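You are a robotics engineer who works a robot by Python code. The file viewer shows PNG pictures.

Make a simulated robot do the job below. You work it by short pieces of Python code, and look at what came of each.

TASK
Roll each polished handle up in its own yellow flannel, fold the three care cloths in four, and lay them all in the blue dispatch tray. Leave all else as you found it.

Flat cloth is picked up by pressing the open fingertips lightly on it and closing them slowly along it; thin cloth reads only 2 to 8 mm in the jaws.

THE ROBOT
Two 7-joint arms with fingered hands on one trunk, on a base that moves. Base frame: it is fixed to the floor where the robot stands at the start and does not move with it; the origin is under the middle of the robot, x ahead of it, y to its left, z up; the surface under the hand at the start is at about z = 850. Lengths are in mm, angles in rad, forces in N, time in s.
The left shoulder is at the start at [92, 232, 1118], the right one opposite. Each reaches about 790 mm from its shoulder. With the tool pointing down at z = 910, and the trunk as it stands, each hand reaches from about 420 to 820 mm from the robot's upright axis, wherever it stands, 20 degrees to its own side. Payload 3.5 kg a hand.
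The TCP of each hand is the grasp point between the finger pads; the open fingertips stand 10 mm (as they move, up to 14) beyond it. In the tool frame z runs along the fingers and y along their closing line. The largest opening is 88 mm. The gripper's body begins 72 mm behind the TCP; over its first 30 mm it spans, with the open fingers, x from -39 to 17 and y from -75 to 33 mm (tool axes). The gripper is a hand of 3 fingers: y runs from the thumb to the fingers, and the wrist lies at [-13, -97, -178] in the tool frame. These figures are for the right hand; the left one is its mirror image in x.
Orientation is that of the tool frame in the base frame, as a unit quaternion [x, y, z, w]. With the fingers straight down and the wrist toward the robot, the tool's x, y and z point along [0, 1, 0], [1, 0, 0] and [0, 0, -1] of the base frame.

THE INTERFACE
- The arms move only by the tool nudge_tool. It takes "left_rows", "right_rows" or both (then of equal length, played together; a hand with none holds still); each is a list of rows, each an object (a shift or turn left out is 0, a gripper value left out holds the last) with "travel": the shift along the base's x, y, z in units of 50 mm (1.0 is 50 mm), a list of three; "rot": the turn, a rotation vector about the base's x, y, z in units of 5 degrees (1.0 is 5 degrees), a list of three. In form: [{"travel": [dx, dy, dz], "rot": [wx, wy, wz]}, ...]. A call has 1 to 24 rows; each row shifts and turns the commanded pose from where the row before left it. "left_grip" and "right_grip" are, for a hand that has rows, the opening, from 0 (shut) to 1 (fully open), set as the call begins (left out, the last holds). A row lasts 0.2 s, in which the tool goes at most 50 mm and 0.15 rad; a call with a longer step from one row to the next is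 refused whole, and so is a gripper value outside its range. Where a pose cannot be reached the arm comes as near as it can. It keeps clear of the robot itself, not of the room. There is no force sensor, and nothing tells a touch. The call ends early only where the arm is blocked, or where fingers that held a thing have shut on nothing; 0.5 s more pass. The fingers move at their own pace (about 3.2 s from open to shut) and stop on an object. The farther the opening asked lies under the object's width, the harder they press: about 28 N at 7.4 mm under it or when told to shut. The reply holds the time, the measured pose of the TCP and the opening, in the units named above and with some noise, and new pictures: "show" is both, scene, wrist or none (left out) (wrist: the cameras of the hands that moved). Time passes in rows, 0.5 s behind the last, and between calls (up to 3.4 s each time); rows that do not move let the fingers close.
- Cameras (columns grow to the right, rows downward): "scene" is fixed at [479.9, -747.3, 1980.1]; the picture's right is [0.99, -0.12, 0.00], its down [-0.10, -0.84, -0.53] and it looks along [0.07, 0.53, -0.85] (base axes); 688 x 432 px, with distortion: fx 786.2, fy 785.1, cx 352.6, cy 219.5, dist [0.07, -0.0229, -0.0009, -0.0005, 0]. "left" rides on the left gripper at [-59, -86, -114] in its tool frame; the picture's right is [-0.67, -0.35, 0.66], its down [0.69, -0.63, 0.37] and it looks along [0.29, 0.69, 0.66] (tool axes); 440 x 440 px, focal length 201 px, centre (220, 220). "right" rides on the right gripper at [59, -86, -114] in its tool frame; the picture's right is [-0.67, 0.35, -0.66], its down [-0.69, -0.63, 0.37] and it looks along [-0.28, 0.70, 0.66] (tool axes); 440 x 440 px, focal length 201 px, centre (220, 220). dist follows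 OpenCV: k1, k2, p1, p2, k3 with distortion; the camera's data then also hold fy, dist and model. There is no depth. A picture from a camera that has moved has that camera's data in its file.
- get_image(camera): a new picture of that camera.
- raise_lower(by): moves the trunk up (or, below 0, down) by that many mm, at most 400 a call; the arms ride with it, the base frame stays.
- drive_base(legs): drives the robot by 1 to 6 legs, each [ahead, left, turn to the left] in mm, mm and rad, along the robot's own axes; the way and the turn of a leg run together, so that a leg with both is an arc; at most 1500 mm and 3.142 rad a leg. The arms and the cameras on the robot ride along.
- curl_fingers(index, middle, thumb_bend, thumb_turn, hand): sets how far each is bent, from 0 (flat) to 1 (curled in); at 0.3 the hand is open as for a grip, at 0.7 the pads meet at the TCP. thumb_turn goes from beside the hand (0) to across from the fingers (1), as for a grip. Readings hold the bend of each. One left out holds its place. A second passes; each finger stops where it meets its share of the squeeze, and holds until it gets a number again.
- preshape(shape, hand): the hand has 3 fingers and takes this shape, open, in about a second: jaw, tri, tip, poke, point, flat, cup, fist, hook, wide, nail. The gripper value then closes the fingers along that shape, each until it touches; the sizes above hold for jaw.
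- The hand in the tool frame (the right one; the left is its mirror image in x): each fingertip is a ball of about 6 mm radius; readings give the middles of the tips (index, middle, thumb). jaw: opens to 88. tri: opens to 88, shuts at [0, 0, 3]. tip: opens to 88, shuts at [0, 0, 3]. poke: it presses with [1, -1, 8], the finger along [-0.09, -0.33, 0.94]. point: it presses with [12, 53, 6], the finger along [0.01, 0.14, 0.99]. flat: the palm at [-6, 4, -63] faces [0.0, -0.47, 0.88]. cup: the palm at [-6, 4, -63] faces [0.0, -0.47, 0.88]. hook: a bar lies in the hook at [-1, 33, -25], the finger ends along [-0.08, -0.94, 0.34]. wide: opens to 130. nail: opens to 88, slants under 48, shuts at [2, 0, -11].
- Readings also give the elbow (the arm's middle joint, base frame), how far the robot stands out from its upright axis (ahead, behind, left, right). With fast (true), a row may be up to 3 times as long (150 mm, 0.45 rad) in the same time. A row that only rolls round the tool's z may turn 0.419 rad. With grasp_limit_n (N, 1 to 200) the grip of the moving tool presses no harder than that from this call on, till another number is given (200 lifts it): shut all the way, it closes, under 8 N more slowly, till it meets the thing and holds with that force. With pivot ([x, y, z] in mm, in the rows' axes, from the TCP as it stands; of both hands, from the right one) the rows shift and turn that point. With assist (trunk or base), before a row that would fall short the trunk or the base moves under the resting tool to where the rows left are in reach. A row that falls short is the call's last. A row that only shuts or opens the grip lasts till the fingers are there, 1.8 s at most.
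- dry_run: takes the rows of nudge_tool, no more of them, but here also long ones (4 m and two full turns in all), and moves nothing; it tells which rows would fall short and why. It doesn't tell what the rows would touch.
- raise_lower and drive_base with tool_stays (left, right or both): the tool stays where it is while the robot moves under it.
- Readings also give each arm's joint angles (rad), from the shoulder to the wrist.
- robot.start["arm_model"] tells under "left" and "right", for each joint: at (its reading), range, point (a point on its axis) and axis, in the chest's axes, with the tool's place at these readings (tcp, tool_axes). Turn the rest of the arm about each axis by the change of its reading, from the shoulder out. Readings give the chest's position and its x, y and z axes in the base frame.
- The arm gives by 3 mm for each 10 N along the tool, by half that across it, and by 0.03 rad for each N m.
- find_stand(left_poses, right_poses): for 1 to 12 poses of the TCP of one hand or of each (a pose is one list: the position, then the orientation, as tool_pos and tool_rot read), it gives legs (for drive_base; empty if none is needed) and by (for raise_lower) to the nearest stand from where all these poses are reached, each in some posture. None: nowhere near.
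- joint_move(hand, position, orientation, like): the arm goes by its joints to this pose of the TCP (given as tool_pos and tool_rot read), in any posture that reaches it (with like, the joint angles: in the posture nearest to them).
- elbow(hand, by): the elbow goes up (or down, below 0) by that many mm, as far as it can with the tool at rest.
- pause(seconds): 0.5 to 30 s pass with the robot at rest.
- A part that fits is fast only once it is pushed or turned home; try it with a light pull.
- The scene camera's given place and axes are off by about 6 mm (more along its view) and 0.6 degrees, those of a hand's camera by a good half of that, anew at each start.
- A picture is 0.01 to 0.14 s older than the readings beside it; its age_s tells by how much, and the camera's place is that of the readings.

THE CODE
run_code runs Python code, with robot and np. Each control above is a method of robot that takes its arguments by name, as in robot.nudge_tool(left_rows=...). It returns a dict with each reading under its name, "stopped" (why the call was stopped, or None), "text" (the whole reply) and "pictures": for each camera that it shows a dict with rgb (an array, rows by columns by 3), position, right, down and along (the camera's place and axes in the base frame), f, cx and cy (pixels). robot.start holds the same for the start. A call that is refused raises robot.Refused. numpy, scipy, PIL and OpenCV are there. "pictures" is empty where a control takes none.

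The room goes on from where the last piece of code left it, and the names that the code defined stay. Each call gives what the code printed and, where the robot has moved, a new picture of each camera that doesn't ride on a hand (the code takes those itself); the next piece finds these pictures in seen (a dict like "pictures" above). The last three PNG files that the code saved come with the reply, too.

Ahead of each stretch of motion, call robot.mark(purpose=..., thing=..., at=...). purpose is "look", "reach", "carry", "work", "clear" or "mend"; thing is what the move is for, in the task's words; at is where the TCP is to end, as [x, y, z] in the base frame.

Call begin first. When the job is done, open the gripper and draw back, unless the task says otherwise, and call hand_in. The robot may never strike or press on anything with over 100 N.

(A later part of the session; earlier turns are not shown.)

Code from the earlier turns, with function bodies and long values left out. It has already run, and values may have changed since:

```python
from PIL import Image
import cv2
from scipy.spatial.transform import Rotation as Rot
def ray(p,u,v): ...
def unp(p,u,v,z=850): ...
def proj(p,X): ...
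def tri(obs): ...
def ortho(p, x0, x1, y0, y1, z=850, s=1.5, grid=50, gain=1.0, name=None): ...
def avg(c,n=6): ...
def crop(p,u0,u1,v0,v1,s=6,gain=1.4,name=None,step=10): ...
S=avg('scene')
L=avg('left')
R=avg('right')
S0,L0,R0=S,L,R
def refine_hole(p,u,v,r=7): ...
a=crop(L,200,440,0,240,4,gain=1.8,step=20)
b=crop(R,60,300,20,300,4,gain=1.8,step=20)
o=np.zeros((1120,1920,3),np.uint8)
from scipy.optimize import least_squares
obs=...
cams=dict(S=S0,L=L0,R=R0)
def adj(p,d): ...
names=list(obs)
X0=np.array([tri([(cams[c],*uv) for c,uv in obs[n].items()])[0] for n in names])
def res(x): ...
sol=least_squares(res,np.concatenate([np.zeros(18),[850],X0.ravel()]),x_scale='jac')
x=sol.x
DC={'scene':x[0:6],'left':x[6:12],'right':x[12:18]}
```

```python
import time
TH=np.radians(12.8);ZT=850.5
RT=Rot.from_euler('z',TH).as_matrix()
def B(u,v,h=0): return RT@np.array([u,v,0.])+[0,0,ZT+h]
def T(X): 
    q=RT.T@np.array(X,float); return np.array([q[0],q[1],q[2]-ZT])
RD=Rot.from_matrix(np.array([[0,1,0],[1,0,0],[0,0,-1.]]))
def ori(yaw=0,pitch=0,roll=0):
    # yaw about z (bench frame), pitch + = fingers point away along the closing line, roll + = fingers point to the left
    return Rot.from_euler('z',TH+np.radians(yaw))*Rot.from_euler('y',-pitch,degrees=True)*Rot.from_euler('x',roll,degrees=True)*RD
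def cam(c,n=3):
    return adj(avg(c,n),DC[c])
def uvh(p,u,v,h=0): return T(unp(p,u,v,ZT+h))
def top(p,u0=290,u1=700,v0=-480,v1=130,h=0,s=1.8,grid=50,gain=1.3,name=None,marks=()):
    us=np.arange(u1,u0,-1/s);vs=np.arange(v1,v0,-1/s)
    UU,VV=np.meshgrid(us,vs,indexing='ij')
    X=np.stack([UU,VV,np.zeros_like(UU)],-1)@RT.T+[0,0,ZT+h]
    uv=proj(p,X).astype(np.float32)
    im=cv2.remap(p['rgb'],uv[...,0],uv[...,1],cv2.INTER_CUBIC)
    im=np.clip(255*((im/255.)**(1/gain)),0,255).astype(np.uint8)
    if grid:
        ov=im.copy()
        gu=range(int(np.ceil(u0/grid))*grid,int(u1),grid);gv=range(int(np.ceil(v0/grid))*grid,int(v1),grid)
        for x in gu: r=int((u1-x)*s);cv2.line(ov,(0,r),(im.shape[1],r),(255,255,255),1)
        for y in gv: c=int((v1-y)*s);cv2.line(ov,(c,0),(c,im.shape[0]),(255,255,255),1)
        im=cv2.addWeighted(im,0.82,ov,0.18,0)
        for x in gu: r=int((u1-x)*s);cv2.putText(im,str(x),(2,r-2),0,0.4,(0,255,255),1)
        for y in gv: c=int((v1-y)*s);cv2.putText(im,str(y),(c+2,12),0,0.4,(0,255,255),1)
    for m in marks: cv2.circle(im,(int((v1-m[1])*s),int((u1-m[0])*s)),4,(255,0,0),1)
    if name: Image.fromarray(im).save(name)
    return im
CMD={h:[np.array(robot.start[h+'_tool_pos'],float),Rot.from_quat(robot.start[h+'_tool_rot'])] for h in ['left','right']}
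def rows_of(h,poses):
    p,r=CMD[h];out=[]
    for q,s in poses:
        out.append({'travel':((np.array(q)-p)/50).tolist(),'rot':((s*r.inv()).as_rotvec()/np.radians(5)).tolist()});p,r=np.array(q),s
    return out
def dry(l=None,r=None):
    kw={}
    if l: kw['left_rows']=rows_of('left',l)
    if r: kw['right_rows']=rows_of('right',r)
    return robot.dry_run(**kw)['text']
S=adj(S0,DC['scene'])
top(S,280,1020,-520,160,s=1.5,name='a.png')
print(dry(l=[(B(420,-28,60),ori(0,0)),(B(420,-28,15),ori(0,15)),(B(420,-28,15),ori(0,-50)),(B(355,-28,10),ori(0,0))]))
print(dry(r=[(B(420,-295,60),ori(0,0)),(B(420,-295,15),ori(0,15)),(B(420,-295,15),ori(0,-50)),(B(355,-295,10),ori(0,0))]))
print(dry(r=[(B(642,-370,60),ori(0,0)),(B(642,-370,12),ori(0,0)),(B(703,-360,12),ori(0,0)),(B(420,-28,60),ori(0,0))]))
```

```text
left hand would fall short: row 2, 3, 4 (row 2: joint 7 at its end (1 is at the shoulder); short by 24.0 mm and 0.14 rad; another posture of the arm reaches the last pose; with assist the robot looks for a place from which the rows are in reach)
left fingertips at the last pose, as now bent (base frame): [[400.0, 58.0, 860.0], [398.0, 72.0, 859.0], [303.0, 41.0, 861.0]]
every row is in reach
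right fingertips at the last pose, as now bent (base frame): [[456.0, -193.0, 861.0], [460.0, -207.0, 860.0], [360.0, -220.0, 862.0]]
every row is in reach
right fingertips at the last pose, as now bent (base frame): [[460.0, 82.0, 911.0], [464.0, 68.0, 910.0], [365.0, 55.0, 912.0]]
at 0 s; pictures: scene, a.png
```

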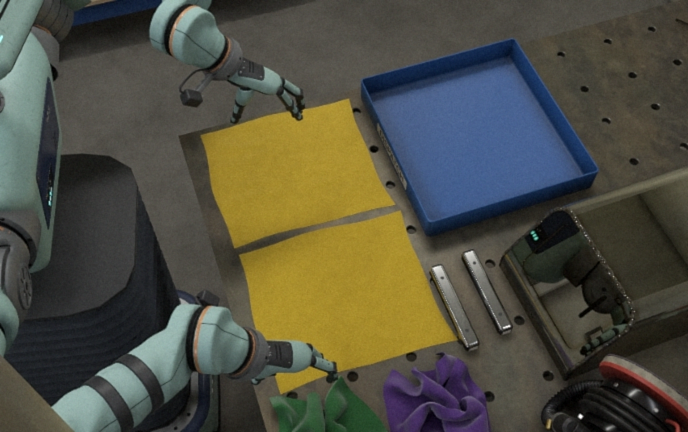

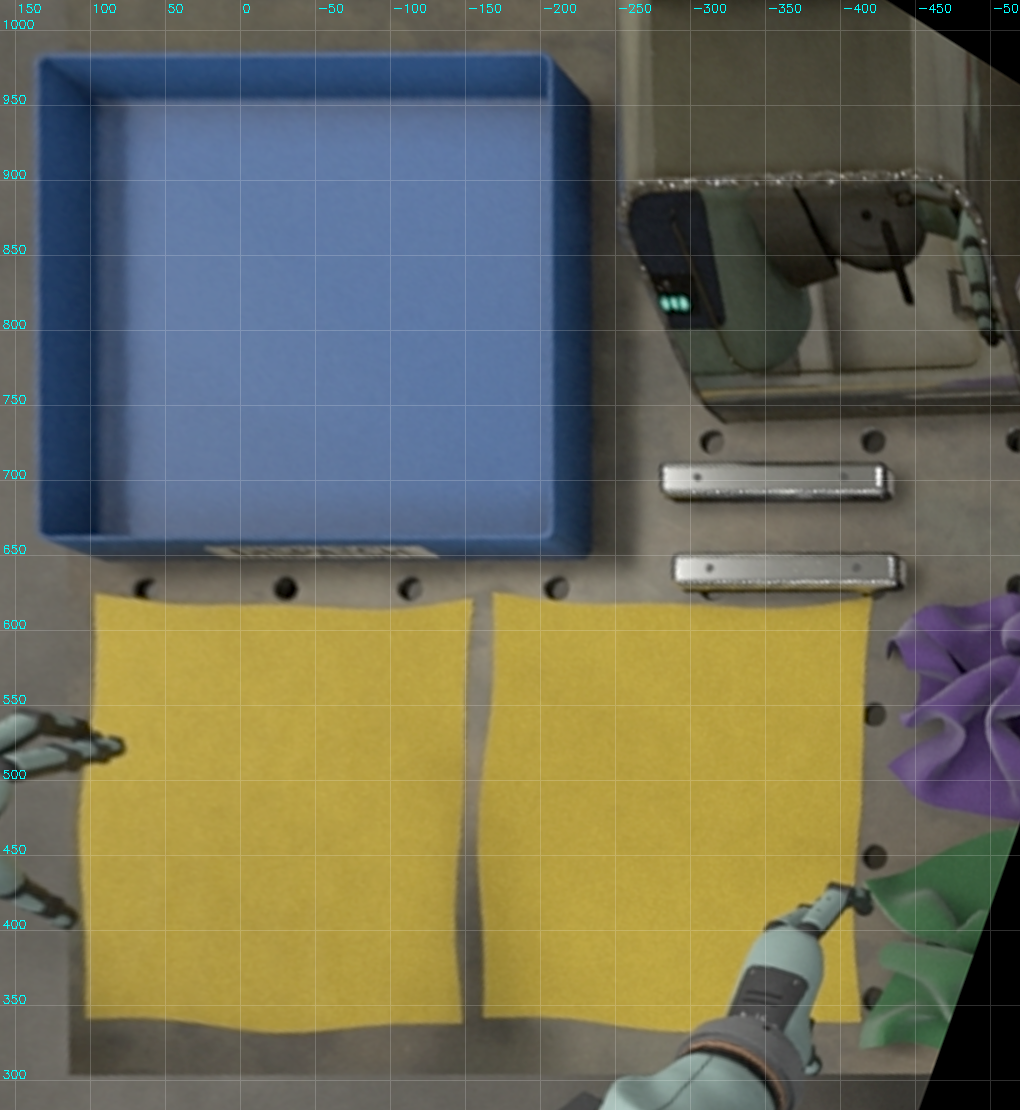

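```python
AM=robot.start['arm_model']
LAST=dict(robot.start)
def fk(h,q,full=False):
    m=AM[h];Rm=np.eye(3);t=np.zeros(3);pts=[];axs=[]
    for i in range(7):
        a=np.array(m['axis'][i]);a=a/np.linalg.norm(a);p=np.array(m['point'][i])
        pts.append(Rm@p+t);axs.append(Rm@a)
        th=q[i]-m['at'][i];K=np.array([[0,-a[2],a[1]],[a[2],0,-a[0]],[-a[1],a[0],0]])
        Ri=np.eye(3)+np.sin(th)*K+(1-np.cos(th))*K@K
        t=Rm@(p-Ri@p)+t;Rm=Rm@Ri
    P_=Rm@np.array(m['tcp'])+t;Rt=Rm@np.array(m['tool_axes']).T
    return (P_,Rt,np.array(pts),np.array(axs)) if full else (P_,Rt)
def chest(rd=None):
    rd=rd or LAST
    return np.array(rd['chest position'],float),np.array(rd['chest axes'],float).T
def ik(h,pos,rot,q0,ch=None,it=60,center=0.05):
    cp,cR=ch or chest();pt=cR.T@(np.array(pos)-cp);Rt=cR.T@rot.as_matrix()
    rg=np.array(AM[h]['range']);q=np.array(q0,float);mid=rg.mean(1);half=(rg[:,1]-rg[:,0])/2
    for k in range(it):
        P_,R_,pts,axs=fk(h,q,True)
        e=np.concatenate([(pt-P_)/200,Rot.from_matrix(Rt@R_.T).as_rotvec()])
        J=np.concatenate([np.cross(axs,P_-pts).T/200,axs.T])
        Ji=J.T@np.linalg.inv(J@J.T+1e-3*np.eye(6))
        g=-((q-mid)/half)**5*center*(k<it-8)
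        dq=Ji@e+(np.eye(7)-Ji@J)@g*4
        n=np.abs(dq).max()
        if n>0.3: dq*=0.3/n
        q=np.clip(q+dq,rg[:,0]+.02,rg[:,1]-.02)
    P_,R_,pts,axs=fk(h,q,True)
    return q,np.linalg.norm(pt-P_),np.linalg.norm(Rot.from_matrix(Rt@R_.T).as_rotvec()),cR@pts[3]+cp
def margin(h,q):
    rg=np.array(AM[h]['range']);return np.minimum(q-rg[:,0],rg[:,1]-q)
def chest_at(u,v,hd,dz=0):
    cp,cR=chest(robot.start);b=B(u,v,0);Rz=Rot.from_euler('z',hd).as_matrix()
    return np.array([b[0],b[1],dz])+Rz@(cp-[-3.4,1.3,0]),Rz@cR
rng=np.random.default_rng(0)
def allik(h,pos,rot,ch=None,n=30):
    rg=np.array(AM[h]['range']);out=[]
    for i in range(n):
        q,e,a,el=ik(h,pos,rot,rng.uniform(rg[:,0],rg[:,1]),ch,it=70)
        if e<1 and a<.01 and not any(np.abs(q-o[0]).max()<0.5 for o in out): out.append((q,el))
    return out
np.set_printoptions(precision=2,suppress=True,linewidth=160)
for h,pos in [('left',B(420,-24,15)),('right',B(420,-288,15))]:
  for ch,nm in [(chest(),'now'),(chest_at(-90,-156,TH),'moved')]:
    print(h,nm)
    for q,el in allik(h,pos,ori(0,0),ch): print('  ',q,T(el).round(),margin(h,q).min().round(2))
```

```text
left now
   [ 2.19  0.65 -2.06  2.29 -2.56  1.47 -1.09] [413. 172. 395.] 0.22
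   [ 0.4  -0.34 -0.41  2.25  0.26 -2.49  1.26] [163.  85. -26.] 0.06
   [ 1.27  0.68 -1.16  2.29  2.73  2.59 -2.36] [422. 256. 154.] 0.13
   [ 1.79  0.77 -1.67  2.3   1.54 -1.94  2.86] [441. 229. 297.] 0.14
left moved
   [ 1.19  0.96 -1.02  2.12  1.27 -1.81  1.91] [232. 261. 177.] 0.4
   [ 0.65  0.08 -0.16  2.09  0.86 -2.41  1.23] [146.  77. -16.] 0.43
   [ 0.63 -0.18  0.    2.09  2.    2.32  2.32] [126.   7. -16.] 0.22
   [ 1.91  1.03 -1.9   2.12 -2.64  1.24 -1.68] [257. 226. 340.] 0.22
right now
   [ 0.66  0.84 -0.39  2.25  1.28 -1.93  1.34] [ 130. -475.   71.] 0.26
   [ 0.56 -0.1   0.17  2.24  2.15  2.5   1.92] [ 152. -236.  -29.] 0.27
   [ 1.65  1.34 -1.68  2.28 -2.67  1.12 -2.02] [ 171. -516.  307.] 0.19
   [ 1.42  1.34 -1.41  2.28  1.13 -1.23  1.65] [ 162. -525.  272.] 0.23
right moved
   [ 1.9   1.03 -1.88  2.12 -2.65  1.26 -1.69] [ 258. -541.  337.] 0.22
   [ 0.65  0.06 -0.16  2.08  0.84 -2.41  1.22] [ 146. -388.  -16.] 0.43
   [ 1.11  0.9  -0.92  2.11  1.27 -1.9   1.89] [ 228. -569.  153.] 0.4
   [ 0.87  0.66 -0.59  2.1   2.84  2.17 -2.92] [ 203. -532.   72.] 0.02
   [ 0.63 -0.19 -0.    2.08  2.    2.32  2.33] [ 126. -321.  -16.] 0.22
at 0 s; pictures: none, as the robot has not moved
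```

```python
qn=np.array([1.2,0.96,-1.02,2.12,1.27,-1.8,1.9])
def chk(h,pl,ch,q=None,verbose=True):
    q=qn if q is None else q
    out=[]
    for (u,v,z,yw,pt) in pl:
        q,e,a,el=ik(h,B(u,v,z),ori(yw,pt),q,ch,it=50)
        out.append((e,a,margin(h,q).min()))
        if verbose: print('  ',h,(u,v,z,yw,pt),q,'e %.0f %.2f'%(e,a),T(el).round(),'m %.2f'%margin(h,q).min())
    return out
for ub in [0,-40]:
    ch=chest_at(ub,-156,TH);print(ub)
    chk('right',[(430,-288,15,0,15),(430,-288,15,0,-20),(430,-288,15,0,-55),(350,-373,10,25,0),(350,-109,10,25,0),(350,-109,10,25,-20),(420,-109,20,25,0),(430,-24,15,0,0),(696,-361,12,0,15),(780,-100,20,0,20),(860,-100,20,0,35)],ch)
def P7(p,r): return list(map(float,p))+list(map(float,r.as_quat()))
print(robot.find_stand(left_poses=[P7(B(880,-60,20),ori(0,20))])['text'])
print(robot.find_stand(left_poses=[P7(B(820,-60,20),ori(0,0))])['text'])
print(robot.find_stand(left_poses=[P7(B(350,60,10),ori(-25,0)),P7(B(350,-203,10),ori(-25,0)),P7(B(430,-24,15),ori(0,15))])['text'])
```

```text
0
   right (430, -288, 15, 0, 15) [ 0.71  0.75 -0.79  2.49  0.88 -2.24  1.98] e 1 0.00 [ 248. -563.   53.] m 0.02
   right (430, -288, 15, 0, -20) [ 1.4   1.05 -1.21  2.18  1.71 -1.78  2.01] e 0 0.00 [ 332. -579.  234.] m 0.33
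   right (430, -288, 15, 0, -55) [ 1.58  0.91 -1.43  1.66  2.42 -1.83  1.62] e 0 0.00 [ 363. -533.  257.] m 0.45
   right (350, -373, 10, 25, 0) [ 0.7   1.66 -0.83  2.49  1.01 -1.12  1.42] e 82 0.19 [ 161. -688.  268.] m 0.02
   right (350, -109, 10, 25, 0) [ 1.51  0.48 -1.39  2.29  1.33 -2.    2.31] e 0 0.00 [ 389. -422.  194.] m 0.23
   right (350, -109, 10, 25, -20) [ 1.75  0.51 -1.48  2.06  1.69 -1.62  2.03] e 0 0.00 [ 398. -406.  268.] m 0.45
   right (420, -109, 20, 25, 0) [ 1.58  0.58 -1.38  2.11  1.28 -1.71  2.02] e 0 0.00 [ 391. -442.  224.] m 0.40
   right (430, -24, 15, 0, 0) [ 1.87  0.2  -1.55  1.69  1.55 -1.83  2.56] e 0 0.00 [ 386. -307.  273.] m 0.45
   right (696, -361, 12, 0, 15) [ 1.38  0.95 -1.27  1.48  0.89 -1.02  1.49] e 0 0.00 [ 344. -559.  215.] m 1.03
   right (780, -100, 20, 0, 20) [ 1.7   0.04 -1.62  0.39  1.02 -0.8   1.48] e 26 0.02 [ 372. -280.  210.] m 0.36
   right (860, -100, 20, 0, 35) [ 1.74  0.02 -2.55  0.31  1.02 -0.47  2.28] e 82 0.15 [ 374. -290.  201.] m 0.02
-40
   right (430, -288, 15, 0, 15) [ 0.85  0.84 -0.86  2.37  0.89 -2.06  1.97] e 0 0.00 [ 236. -574.   92.] m 0.14
   right (430, -288, 15, 0, -20) [ 1.4   1.01 -1.19  2.03  1.72 -1.75  1.87] e 0 0.00 [ 299. -569.  230.] m 0.49
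   right (430, -288, 15, 0, -55) [ 1.57  0.83 -1.38  1.45  2.44 -1.93  1.55] e 0 0.00 [ 332. -512.  246.] m 0.42
   right (350, -373, 10, 25, 0) [ 0.8   1.53 -0.85  2.49  1.12 -1.16  1.32] e 19 0.05 [ 148. -681.  243.] m 0.02
   right (350, -109, 10, 25, 0) [ 1.44  0.52 -1.31  2.18  1.28 -1.91  2.1 ] e 0 0.00 [ 343. -438.  180.] m 0.33
   right (350, -109, 10, 25, -20) [ 1.69  0.52 -1.42  1.94  1.69 -1.63  1.88] e 0 0.00 [ 357. -416.  253.] m 0.57
   right (420, -109, 20, 25, 0) [ 1.54  0.59 -1.33  1.98  1.26 -1.62  1.84] e 0 0.00 [ 349. -448.  215.] m 0.53
   right (430, -24, 15, 0, 0) [ 1.75  0.2  -1.45  1.57  1.47 -1.85  2.38] e 0 0.00 [ 349. -319.  243.] m 0.61
   right (696, -361, 12, 0, 15) [ 1.39  0.84 -1.22  1.24  0.93 -0.93  1.3 ] e 0 0.00 [ 319. -529.  205.] m 1.20
   right (780, -100, 20, 0, 20) [ 1.67 -0.05 -1.74  0.12  1.19 -0.62  1.28] e 62 0.05 [ 318. -260.  190.] m 0.08
   right (860, -100, 20, 0, 35) [ 1.52 -0.09 -2.29  0.05  1.26 -0.31  1.49] e 166 0.19 [ 304. -273.  135.] m 0.02
legs: [[75.0, 75.0, 0.0], [0.0, 0.0, -0.262]]
by: -100.0
legs: [[75.0, 75.0, 0.0], [0.0, 0.0, -0.262]]
by: -100.0
legs: []
by: 100.0
at 0 s; pictures: scene
```

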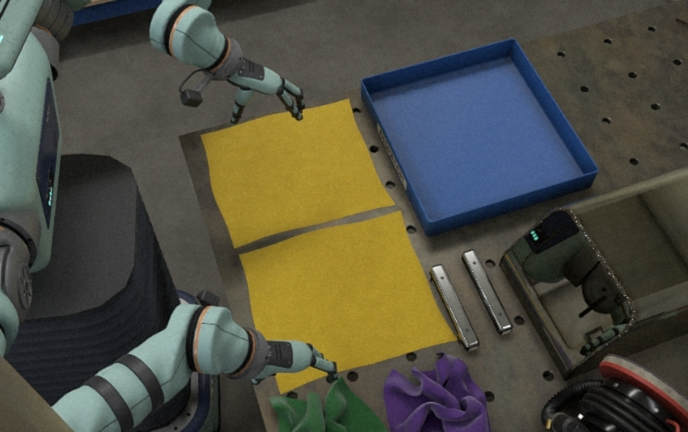

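```python
for x in [790,830,870,910,950]:
    print(x,dry(r=[(np.array([x,-232,900.]),RD)]).split('\n')[0])
for x in [380,340,300]:
    print(x,dry(r=[(np.array([x,-232,860.]),RD)]).split('\n')[0])
for z in [200,300,400]:
  print([T(unp(S,*uv,z)).round() for uv in [(213,380),(215,425),(205,310),(180,292)]])
```

```text
790 right hand would fall short: row 1 (row 1: the arm is stretched; short by 10.0 mm and 0.0 rad; the last pose is in reach with the trunk moved by -150.0 mm; with assist the robot looks for a place from which the rows are in reach)
830 right hand would fall short: row 1 (row 1: the arm is stretched; short by 52.0 mm and 0.0 rad; the last pose is in reach with the trunk moved by -150.0 mm; with assist the robot looks for a place from which the rows are in reach)
870 right hand would fall short: row 1 (row 1: the arm is stretched; short by 94.0 mm and 0.0 rad; no clear posture reaches the last pose from here; it does with the base 100.0 mm ahead and 0.0 to the left and the trunk moved by -150.0; with assist the robot looks for a place from which the rows are in reach)
910 right hand would fall short: row 1 (row 1: the arm is stretched; short by 135.0 mm and 0.0 rad; no clear posture reaches the last pose from here; it does with the base 200.0 mm ahead and 0.0 to the left; with assist the robot looks for a place from which the rows are in reach)
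950 right hand would fall short: row 1 (row 1: the arm is stretched; short by 176.0 mm and 0.0 rad; no clear posture reaches the last pose from here; it does with the base 200.0 mm ahead and 0.0 to the left and the trunk moved by -150.0; with assist the robot looks for a place from which the rows are in reach)
380 every row is in reach
340 right hand would fall short: row 1 (row 1: joint 1, 4 at its end (1 is at the shoulder); short by 68.0 mm and 0.0 rad; the last pose is in reach with the trunk moved by 50.0 mm; with assist the robot looks for a place from which the rows are in reach)
300 right hand would fall short: row 1 (row 1: joint 4 at its end (1 is at the shoulder); short by 118.0 mm and 0.0 rad; the last pose is in reach with the trunk moved by 100.0 mm; with assist the robot looks for a place from which the rows are in reach)
[array([ 220.,  -87., -650.]), array([ 199., -194., -650.]), array([ 245.,   97., -650.]), array([ 198.,  166., -650.])]
[array([ 225., -129., -550.]), array([ 205., -229., -550.]), array([ 249.,   45., -550.]), array([ 204.,  110., -550.])]
[array([ 230., -171., -450.]), array([ 211., -265., -450.]), array([ 252.,   -8., -450.]), array([ 210.,   54., -450.])]
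at 0 s; pictures: scene
```

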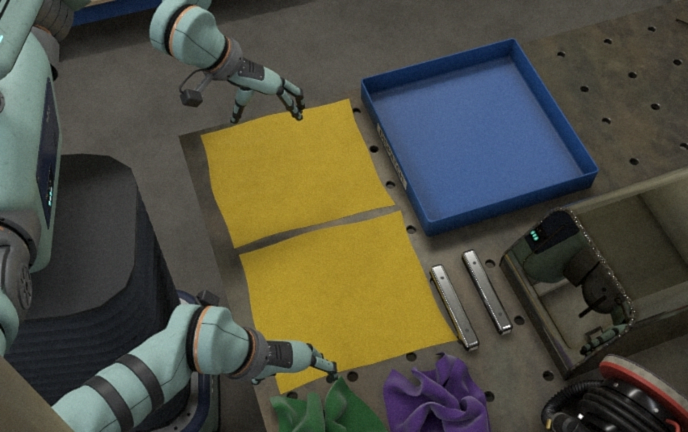

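```python
from scipy.interpolate import PchipInterpolator
HH=['left','right']
def upd(r,sync=()):
    for k,v in r.items():
        if k not in('pictures',): LAST[k]=v
    for h in sync: CMD[h]=[np.array(LAST[h+'_tool_pos'],float),Rot.from_quat(LAST[h+'_tool_rot'])]
    return r
def status(hs=HH):
    for h in hs:
        p=np.array(LAST[h+'_tool_pos']);r=Rot.from_quat(LAST[h+'_tool_rot'])
        print(h,'uvh',T(p).round(1),'err',(T(p)-T(CMD[h][0])).round(1),'rot err',np.degrees(RT.T@(r*CMD[h][1].inv()).as_rotvec()).round(1),'gap',LAST[h+'_finger_gap'],'bend',LAST[h+'_bend'],'\n     tips',[T(p+r.apply(t)).round(1).tolist() for t in LAST[h+'_fingertips']],'q',LAST[h+'_joint angles'])
def drive_to(u,v,hd=TH,**kw):
    x,y,a=LAST['robot x, y, heading'];d=Rot.from_euler('z',-a).apply(B(u,v)-[x,y,ZT])[:2];t=hd-a
    V=np.eye(2) if abs(t)<1e-4 else np.array([[np.sin(t)/t,-(1-np.cos(t))/t],[(1-np.cos(t))/t,np.sin(t)/t]])
    l=np.linalg.solve(V,d)
    return upd(robot.drive_base(legs=[[float(l[0]),float(l[1]),float(t)]],**kw),HH)
robot.mark(purpose='reach',thing='polished handle',at=B(635.6,-369.5,16).tolist())
t0=time.time()
r=drive_to(-20,-156);print(r['stopped'])
r=upd(robot.raise_lower(by=60),HH);print(r['text']);print(time.time()-t0)
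status()
R=cam('right');L=cam('left')
top(R,280,800,-950,-300,s=1.6,gain=1.5,name='a.png')
Image.fromarray(R['rgb']).resize((880,880),Image.LANCZOS).save('b.png')
```

```text
None
time_s: 3.2
left_tool_pos: [431.9, -2.6, 1078.3]
left_tool_rot: [0.627, 0.779, -0.001, -0.003]
left_finger_gap: 87.6
left_shape: jaw
left_bend: [0.3, 0.3, 0.3, 0.97]
left_fingertips: [[-4.9, 49.0, 2.1], [8.7, 50.5, 2.9], [0.0, -50.0, 1.5]]
left_joint angles: [2.086, 0.969, -1.576, 2.183, 1.782, -1.6, 2.203]
left_elbow: [243.0, 254.0, 1327.0]
right_tool_pos: [523.1, -397.3, 1010.9]
right_tool_rot: [0.628, 0.778, -0.001, -0.002]
right_finger_gap: 87.7
right_shape: jaw
right_bend: [0.3, 0.3, 0.3, 0.97]
right_fingertips: [[4.9, 49.9, 2.4], [-8.8, 49.8, 3.6], [0.4, -50.2, 1.0]]
right_joint angles: [-0.269, 2.335, 0.131, 2.169, 1.456, -0.55, 1.3]
right_elbow: [240.0, -576.0, 1352.0]
trunk travel left (down, up): [-241.0, 213.0]
robot x, y, heading: [15.6, -154.6, 0.21]
stands out: [510.0, 240.0, 420.0, 540.0]
chest position: [26.7, -153.8, 1164.8]
chest axes: [[0.9698, 0.2103, -0.1239], [-0.2118, 0.9773, 0.0009], [0.1213, 0.0253, 0.9923]]
5.407771110534668
left uvh [420.6 -98.2 227.8] err [0. 0. 0.] rot err [0. 0. 0.] gap 87.6 bend [0.3, 0.3, 0.3, 0.97] 
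     tips [[469.5, -103.5, 225.4], [471.1, -89.9, 224.7], [370.6, -97.8, 226.6]] q [2.086, 0.969, -1.576, 2.183, 1.782, -1.6, 2.203]
right uvh [ 422.1 -503.3  160.4] err [0. 0. 0.] rot err [0. 0. 0.] gap 87.7 bend [0.3, 0.3, 0.3, 0.97] 
     tips [[472.0, -499.0, 157.8], [471.8, -512.7, 156.6], [371.9, -502.4, 159.6]] q [-0.269, 2.335, 0.131, 2.169, 1.456, -0.55, 1.3]
at 3 s; pictures: scene, a.png, b.png
```

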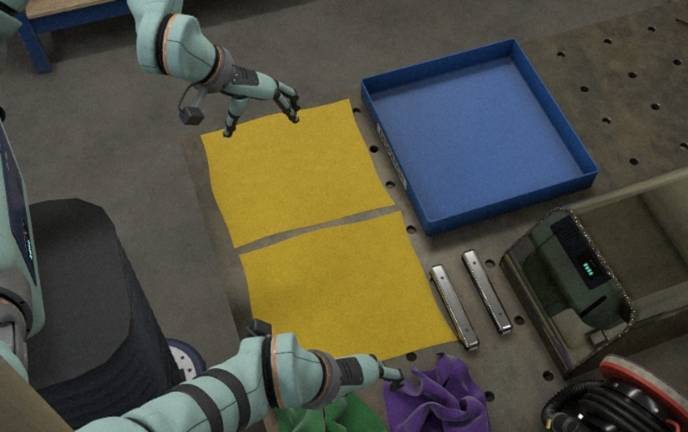

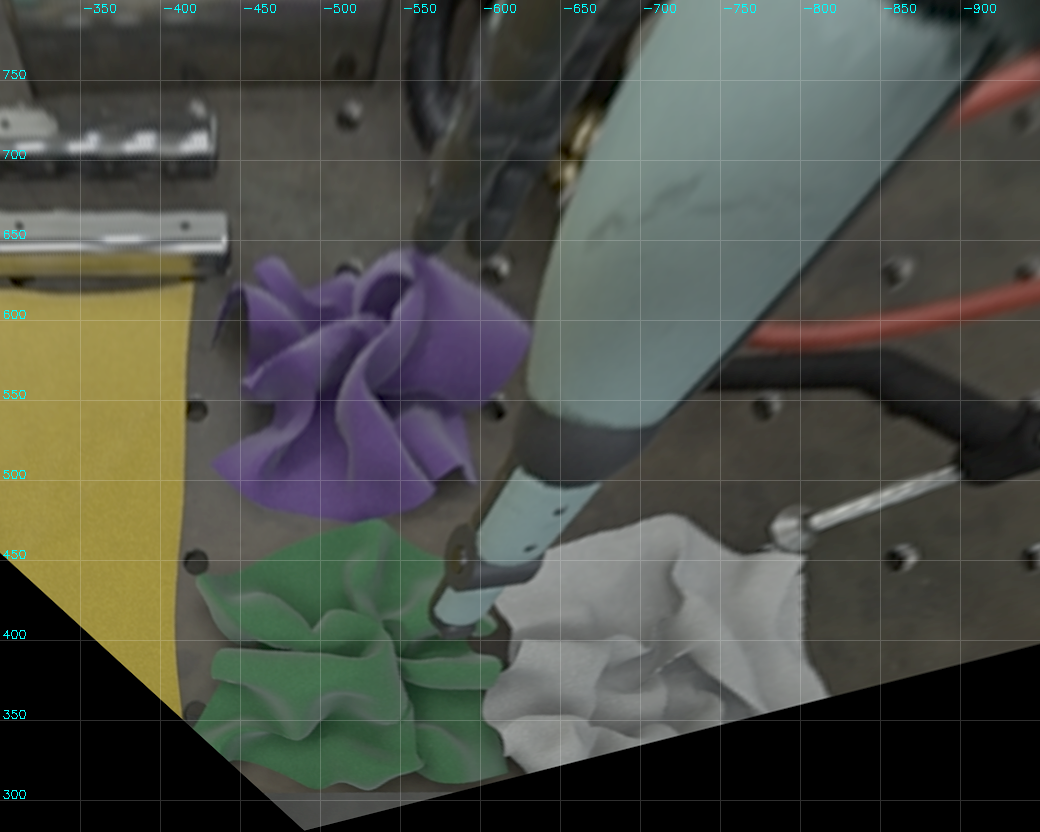

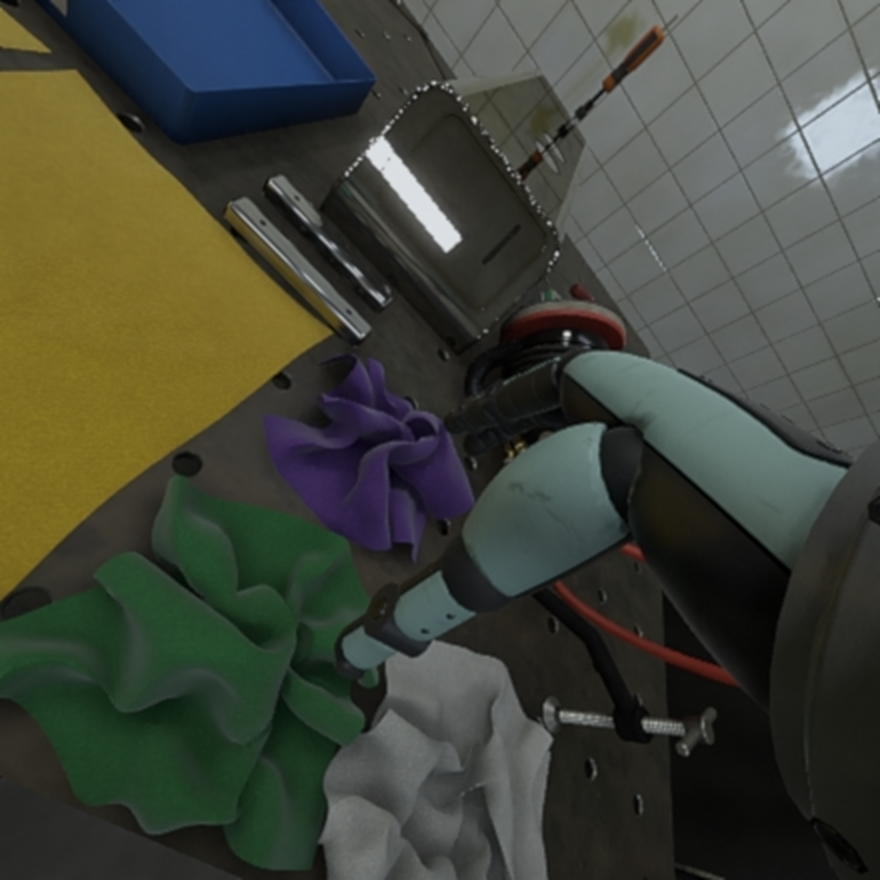

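```python
from scipy.interpolate import CubicHermiteSpline
def W(u,v,h,yaw=0,pitch=0,roll=0): return (B(u,v,h),ori(yaw,pitch,roll))
def plan(wps,v=40,w=7.,n=None,vs=None):
    # wps: {hand:[(pos,rot),...]} with equal counts; smooth path through them; v mm per row, w deg per row
    hs=list(wps);K=len(wps[hs[0]]);Y={}
    dur=np.zeros(K);vs=np.array(vs if vs is not None else [v]*K,float)
    for h in hs:
        pts=[tuple(CMD[h])]+list(wps[h]);r0=pts[len(pts)//2][1]
        Y[h]=(np.array([np.concatenate([RT.T@np.array(p),(r*r0.inv()).as_rotvec()]) for p,r in pts]),r0)
        for i in range(K):
            dur[i]=max(dur[i],np.linalg.norm(pts[i+1][0]-pts[i][0])/vs[i],np.degrees((pts[i+1][1]*pts[i][1].inv()).magnitude())/w,0.5)
    dur[0]+=0.5;dur[-1]+=0.5
    t=np.concatenate([[0],np.cumsum(dur)]);N=n or int(np.ceil(t[-1]))
    while True:
        out={};ok=True
        for h in hs:
            y,r0=Y[h]
            if K>1:
                d=PchipInterpolator(t,y).derivative()(t)
                d[0]=0.4*(y[1]-y[0])/dur[0];d[-1]=0.2*(y[-1]-y[-2])/dur[-1]
            else: d=np.array([0.5*(y[1]-y[0])/dur[0],0.4*(y[1]-y[0])/dur[0]])
            yy=CubicHermiteSpline(t,y,d)(np.linspace(0,t[-1],N+1))
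            ps=[(RT@a[:3],Rot.from_rotvec(a[3:])*r0) for a in yy]
            for a,b in zip(ps[:-1],ps[1:]):
                if np.linalg.norm(a[0]-b[0])>49 or (a[1]*b[1].inv()).magnitude()>0.147: ok=False
            out[h]=ps[1:]
        if ok: return out
        N+=1
def play(ps,lg=None,rg=None,check=True,**kw):
    hs=list(ps);N=len(ps[hs[0]]);nch=int(np.ceil(N/24));edges=np.linspace(0,N,nch+1).round().astype(int)
    for a,b in zip(edges[:-1],edges[1:]):
        k={h+'_rows':rows_of(h,ps[h][a:b]) for h in hs}
        if check and not kw.get('assist'):
            d=robot.dry_run(**k)['text']
            if 'fall short' in d: raise RuntimeError(d)
        if a==0:
            if lg is not None: k['left_grip']=float(np.clip(lg/88,0,1))
            if rg is not None: k['right_grip']=float(np.clip(rg/88,0,1))
        r=upd(robot.nudge_tool(**k,**kw))
        for h in hs: CMD[h]=list(ps[h][b-1])
        if r['stopped']:
            print('STOPPED',r['stopped']);print(r['text']);upd(r,hs);raise RuntimeError('stopped')
    return r
def go(l=None,r=None,lg=None,rg=None,v=40,w=7.,n=None,vs=None,**kw):
    wps={}
    if l: wps['left']=l
    if r: wps['right']=r
    return play(plan(wps,v,w,n,vs),lg,rg,**kw)
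def grip(lg=None,rg=None,n=1,**kw):
    ps={h:[tuple(CMD[h])]*n for h,g in (('left',lg),('right',rg)) if g is not None}
    return play(ps,lg,rg,check=False,**kw)
def dryplan(l=None,r=None,**kw):
    wps={}
    if l: wps['left']=l
    if r: wps['right']=r
    ps=plan(wps,**kw);N=len(ps[list(ps)[0]]);idx=np.unique(np.linspace(0,N-1,min(N,24)).round().astype(int))
    print(N,'rows:',robot.dry_run(**{h+'_rows':rows_of(h,[ps[h][i] for i in idx]) for h in ps})['text'].split('\n')[0:2])
RCLOTH=[R]
robot.mark(purpose='reach',thing='polished handle',at=B(635.6,-369.5,18).tolist())
go(r=[W(600,-385,105),W(635.6,-369.5,55)],rg=42)
status(['right'])
R=cam('right');RCLOTH.append(R)
top(R,560,780,-500,-240,h=20,s=3.5,grid=20,gain=1.5,name='a.png',marks=[(635.5,-321.7),(635.5,-417.3),(695.3,-313)])
Image.fromarray(R['rgb']).resize((880,880),Image.LANCZOS).save('b.png')
```

```text
Traceback (most recent call last):
  File "code11", line 61, in <module>
    go(r=[W(600,-385,105),W(635.6,-369.5,55)],rg=42)
    ~~^^^^^^^^^^^^^^^^^^^^^^^^^^^^^^^^^^^^^^^^^^^^^^
  File "code11", line 49, in go
    return play(plan(wps,v,w,n,vs),lg,rg,**kw)
  File "code11", line 36, in play
    if 'fall short' in d: raise RuntimeError(d)
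                          ^^^^^^^^^^^^^^^^^^^^^
RuntimeError: right hand would fall short: row 5, 6, 7, 8, 9 (row 5: joint 1, 2 at its end (1 is at the shoulder); short by 25.0 mm and 0.0 rad; another posture of the arm reaches the last pose; with assist the robot looks for a place from which the rows are in reach)
right fingertips at the last pose, as now bent (base frame): [[747.0, -204.0, 906.0], [751.0, -217.0, 905.0], [651.0, -231.0, 907.0]]
at 3 s; pictures: scene
```

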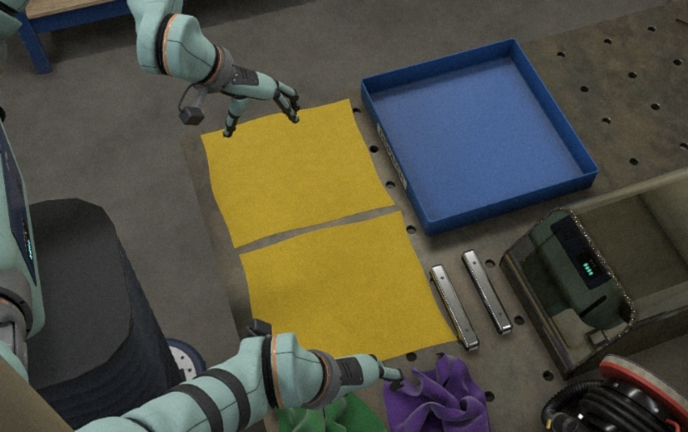

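```python
def jpath(h,q1,q0=None,n=10):
    q0=np.array(LAST[h+'_joint angles']) if q0 is None else q0
    cp,cR=chest()
    for s in np.linspace(0,1,n+1):
        P_,R_,pts,_=fk(h,q0+s*(q1-q0),True)
        print(round(s,1),T(cR@P_+cp).round(),'z',(RT.T@cR@R_[:,2]).round(2),'elb',T(cR@pts[3]+cp).round())
tgt=W(610,-375,100)
q1,e,a,el=ik('right',*tgt,np.array([1.38,1.0,-1.3,1.6,1.1,-1.2,1.5]));print(q1,e,a)
jpath('right',q1)
```

```text
[ 1.34  0.98 -1.17  1.5   1.34 -1.27  1.28] 1.449228509952941e-13 1.0465257890665645e-16
0.0 [ 419. -503.  163.] z [-0.  0. -1.] elb [ 106. -615.  502.]
0.1 [ 436. -552.  182.] z [ 0.09  0.02 -1.  ] elb [  81. -641.  478.]
0.2 [ 448. -590.  187.] z [ 0.14  0.05 -0.99] elb [  67. -663.  447.]
0.3 [ 459. -613.  178.] z [ 0.17  0.09 -0.98] elb [  65. -679.  410.]
0.4 [ 475. -620.  159.] z [ 0.18  0.14 -0.97] elb [  76. -688.  373.]
0.5 [ 495. -608.  136.] z [ 0.16  0.18 -0.97] elb [  98. -690.  339.]
0.6 [ 520. -580.  114.] z [ 0.12  0.21 -0.97] elb [ 131. -683.  310.]
0.7 [ 546. -538.   97.] z [ 0.08  0.22 -0.97] elb [ 170. -666.  291.]
0.8 [ 571. -486.   89.] z [ 0.03  0.18 -0.98] elb [ 212. -642.  282.]
0.9 [ 592. -431.   90.] z [ 0.    0.11 -0.99] elb [ 254. -609.  285.]
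1.0 [ 610. -375.  100.] z [ 0.  0. -1.] elb [ 291. -568.  298.]
at 3 s; pictures: none, as the robot has not moved
```

```python
def jmove(h,w,like):
    r=upd(robot.joint_move(hand=h,position=w[0].tolist(),orientation=w[1].as_quat().tolist(),like=list(map(float,like))))
    CMD[h]=list(w)
    if r['stopped']: print(r['text']);upd(r,[h]);raise RuntimeError('stopped')
    return r
jmove('right',tgt,q1)
status(['right'])
R=cam('right');RCLOTH.append(R)
go(r=[W(635.6,-369.5,50)],rg=42,n=7)
status(['right'])
R=cam('right');RCLOTH.append(R)
top(R,560,780,-500,-240,h=20,s=3.5,grid=20,gain=1.5,name='a.png',marks=[(635.5,-321.7),(635.5,-417.3),(695.3,-313)])
Image.fromarray(R['rgb']).resize((880,880),Image.LANCZOS).save('b.png')
```

```text
right uvh [ 609.6 -374.6  100.3] err [-0.4  0.4  0.3] rot err [ 0.3 -0.   0. ] gap 87.8 bend [0.3, 0.3, 0.3, 0.97] 
     tips [[659.5, -369.6, 98.0], [659.4, -383.3, 96.7], [559.4, -374.2, 99.3]] q [1.323, 0.988, -1.145, 1.529, 1.342, -1.286, 1.293]
right uvh [ 635.7 -369.2   49.8] err [ 0.1  0.3 -0.2] rot err [0.3 0.1 0. ] gap 40.8 bend [0.51, 0.52, 0.52, 1.0] 
     tips [[662.4, -365.2, 47.1], [661.7, -378.0, 46.8], [607.7, -368.7, 46.7]] q [1.276, 0.86, -1.159, 1.335, 1.25, -1.168, 1.201]
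at 8 s; pictures: scene, a.png, b.png
```

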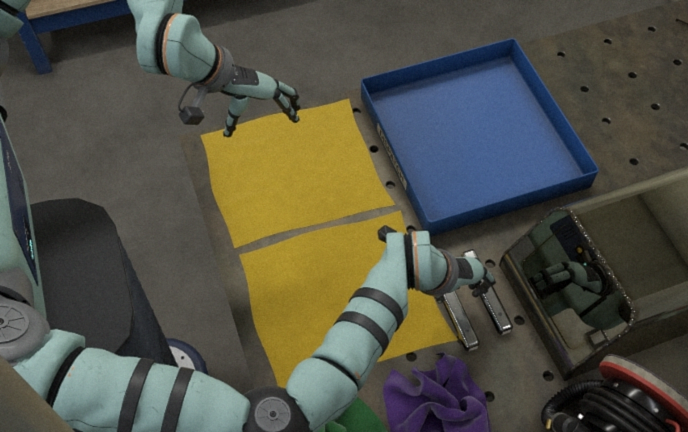

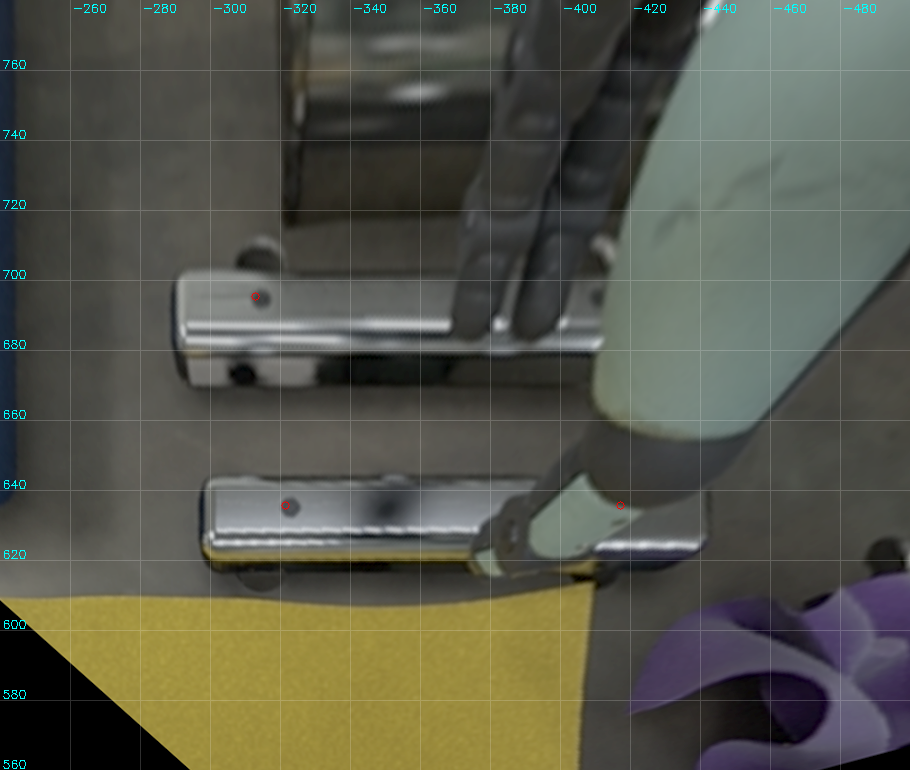

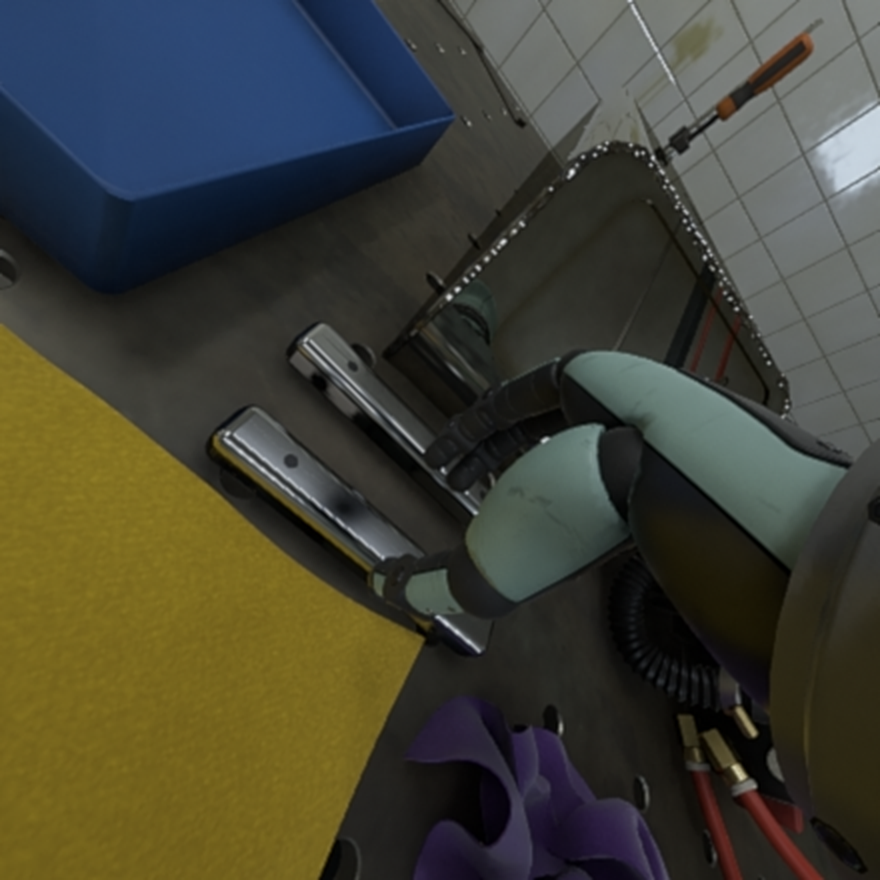

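```python
go(r=[W(635.3,-370.5,14.5)],v=15)
grip(rg=0,grasp_limit_n=16)
status(['right'])
robot.mark(purpose='carry',thing='polished handle',at=B(413,-286,17).tolist())
go(r=[W(630,-368,50),W(450,-295,55),W(413,-286,30)],vs=[20,40,20])
status(['right'])
R=cam('right')
Image.fromarray(R['rgb']).resize((880,880),Image.LANCZOS).save('b.png')
top(R,320,560,-440,-130,h=35.5,s=3.,grid=20,gain=1.5,name='a.png')
```

```text
right uvh [ 635.4 -370.4   14.3] err [ 0.1  0.1 -0.2] rot err [ 0.3 -0.   0. ] gap 18.5 bend [0.64, 0.64, 0.59, 1.0] 
     tips [[648.1, -366.5, 11.2], [647.9, -379.8, 11.4], [616.3, -369.7, 11.5]] q [1.223, 0.822, -1.169, 1.286, 1.176, -1.096, 1.187]
right uvh [ 412.8 -286.3   30.8] err [-0.2 -0.3  0.8] rot err [-0.2  0.   0. ] gap 18.0 bend [0.64, 0.64, 0.6, 1.0] 
     tips [[425.7, -281.1, 27.9], [425.9, -295.3, 28.0], [393.7, -285.6, 28.0]] q [1.147, 0.965, -1.292, 2.257, 1.108, -1.768, 2.135]
at 14 s; pictures: scene, b.png, a.png
```

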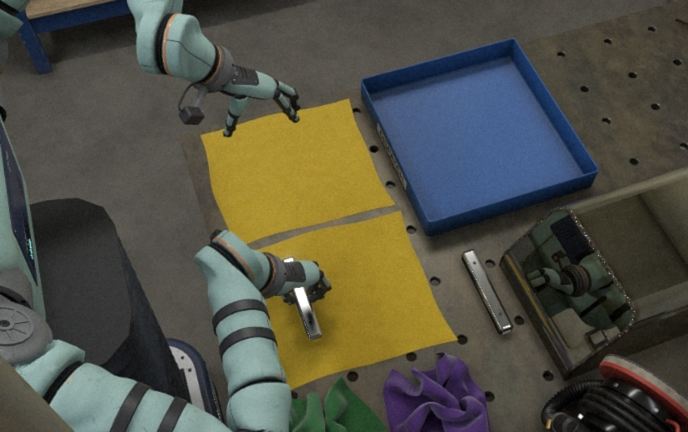

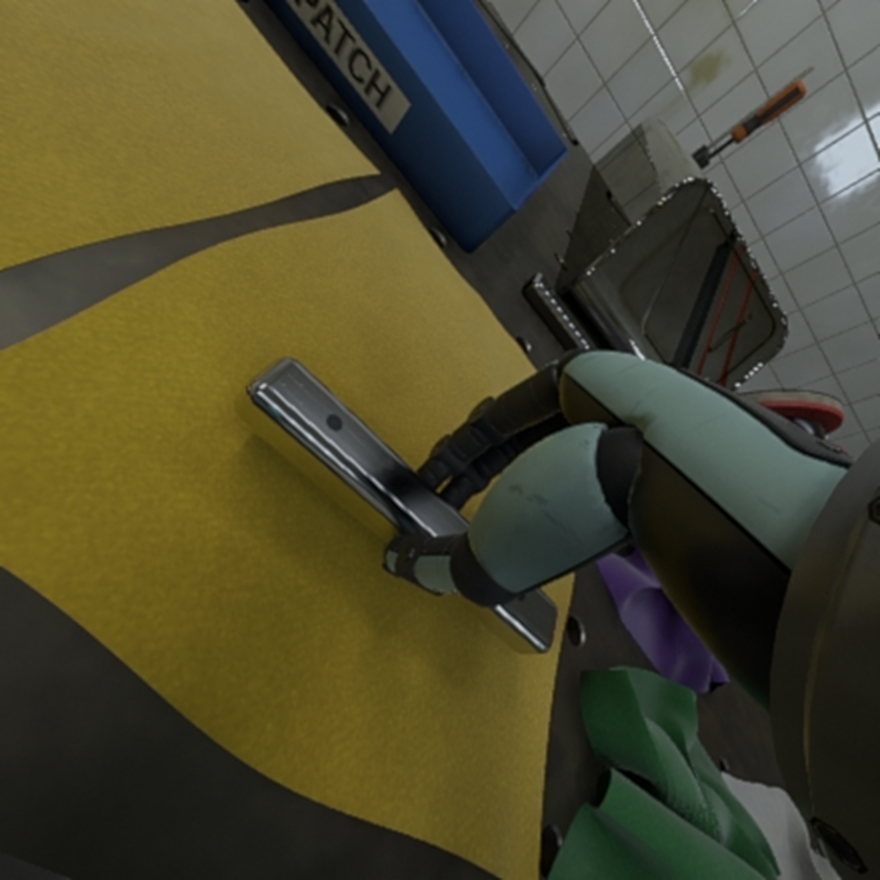

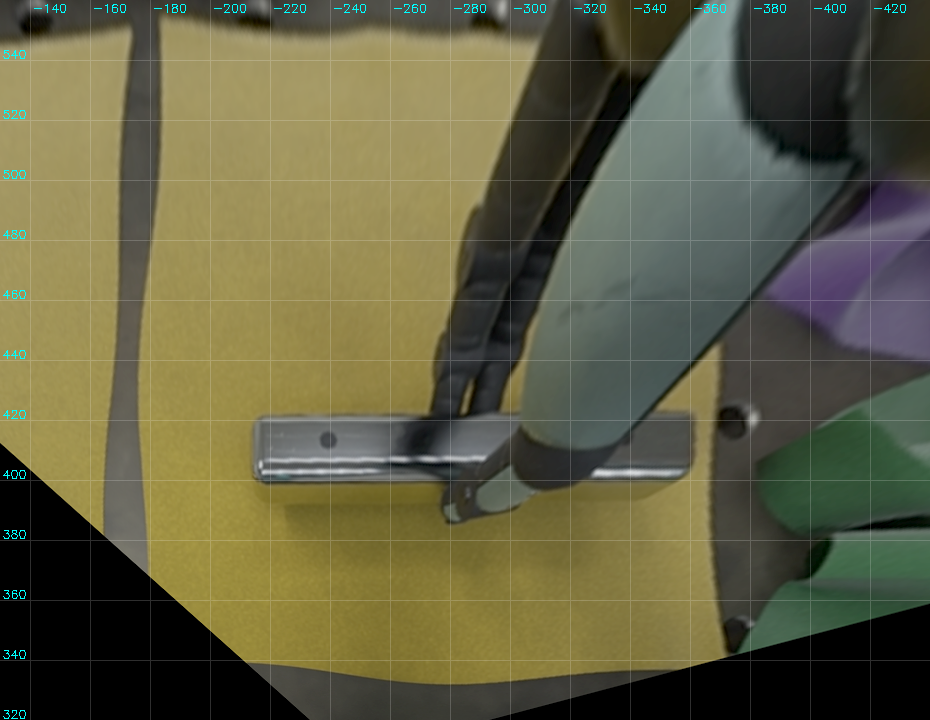

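```python
Rp=RCLOTH[-1]
for uv in [(388,355),(420,310),(500,230),(580,160)]:
    o,d=ray(Rp,uv[0]/2,uv[1]/2);o=T(o);d=RT.T@d
    print(uv,o+d*(-322-o[1])/d[1])
go(r=[W(413,-286,16.5)],v=8)
robot.mark(purpose='clear',thing='polished handle',at=B(420,-288,50).tolist())
grip(rg=38)
robot.mark(purpose='reach',thing='second polished handle',at=B(695,-362,14).tolist())
go(r=[W(418,-287,50),W(660,-355,65,0,8),W(691,-362,42,0,8)],vs=[20,42,20])
status(['right'])
R=cam('right')
Image.fromarray(R['rgb']).resize((880,880),Image.LANCZOS).save('b.png')
top(R,620,800,-470,-250,h=20,s=3.5,grid=20,gain=1.5,name='a.png')
```

```text
(388, 355) [ 692.31 -322.     42.94]
(420, 310) [ 820.59 -322.    -13.49]
(500, 230) [ 893.86 -322.     43.11]
(580, 160) [ 816.03 -322.    123.95]
right uvh [ 691.3 -362.4   41.9] err [ 0.3 -0.4 -0.1] rot err [-0.1  0.2  0.1] gap 37.1 bend [0.53, 0.53, 0.53, 1.0] 
     tips [[716.0, -357.8, 42.5], [717.2, -371.7, 41.0], [667.6, -362.3, 35.9]] q [1.302, 0.724, -1.183, 1.082, 1.082, -0.953, 1.115]
at 19 s; pictures: scene, b.png, a.png
```

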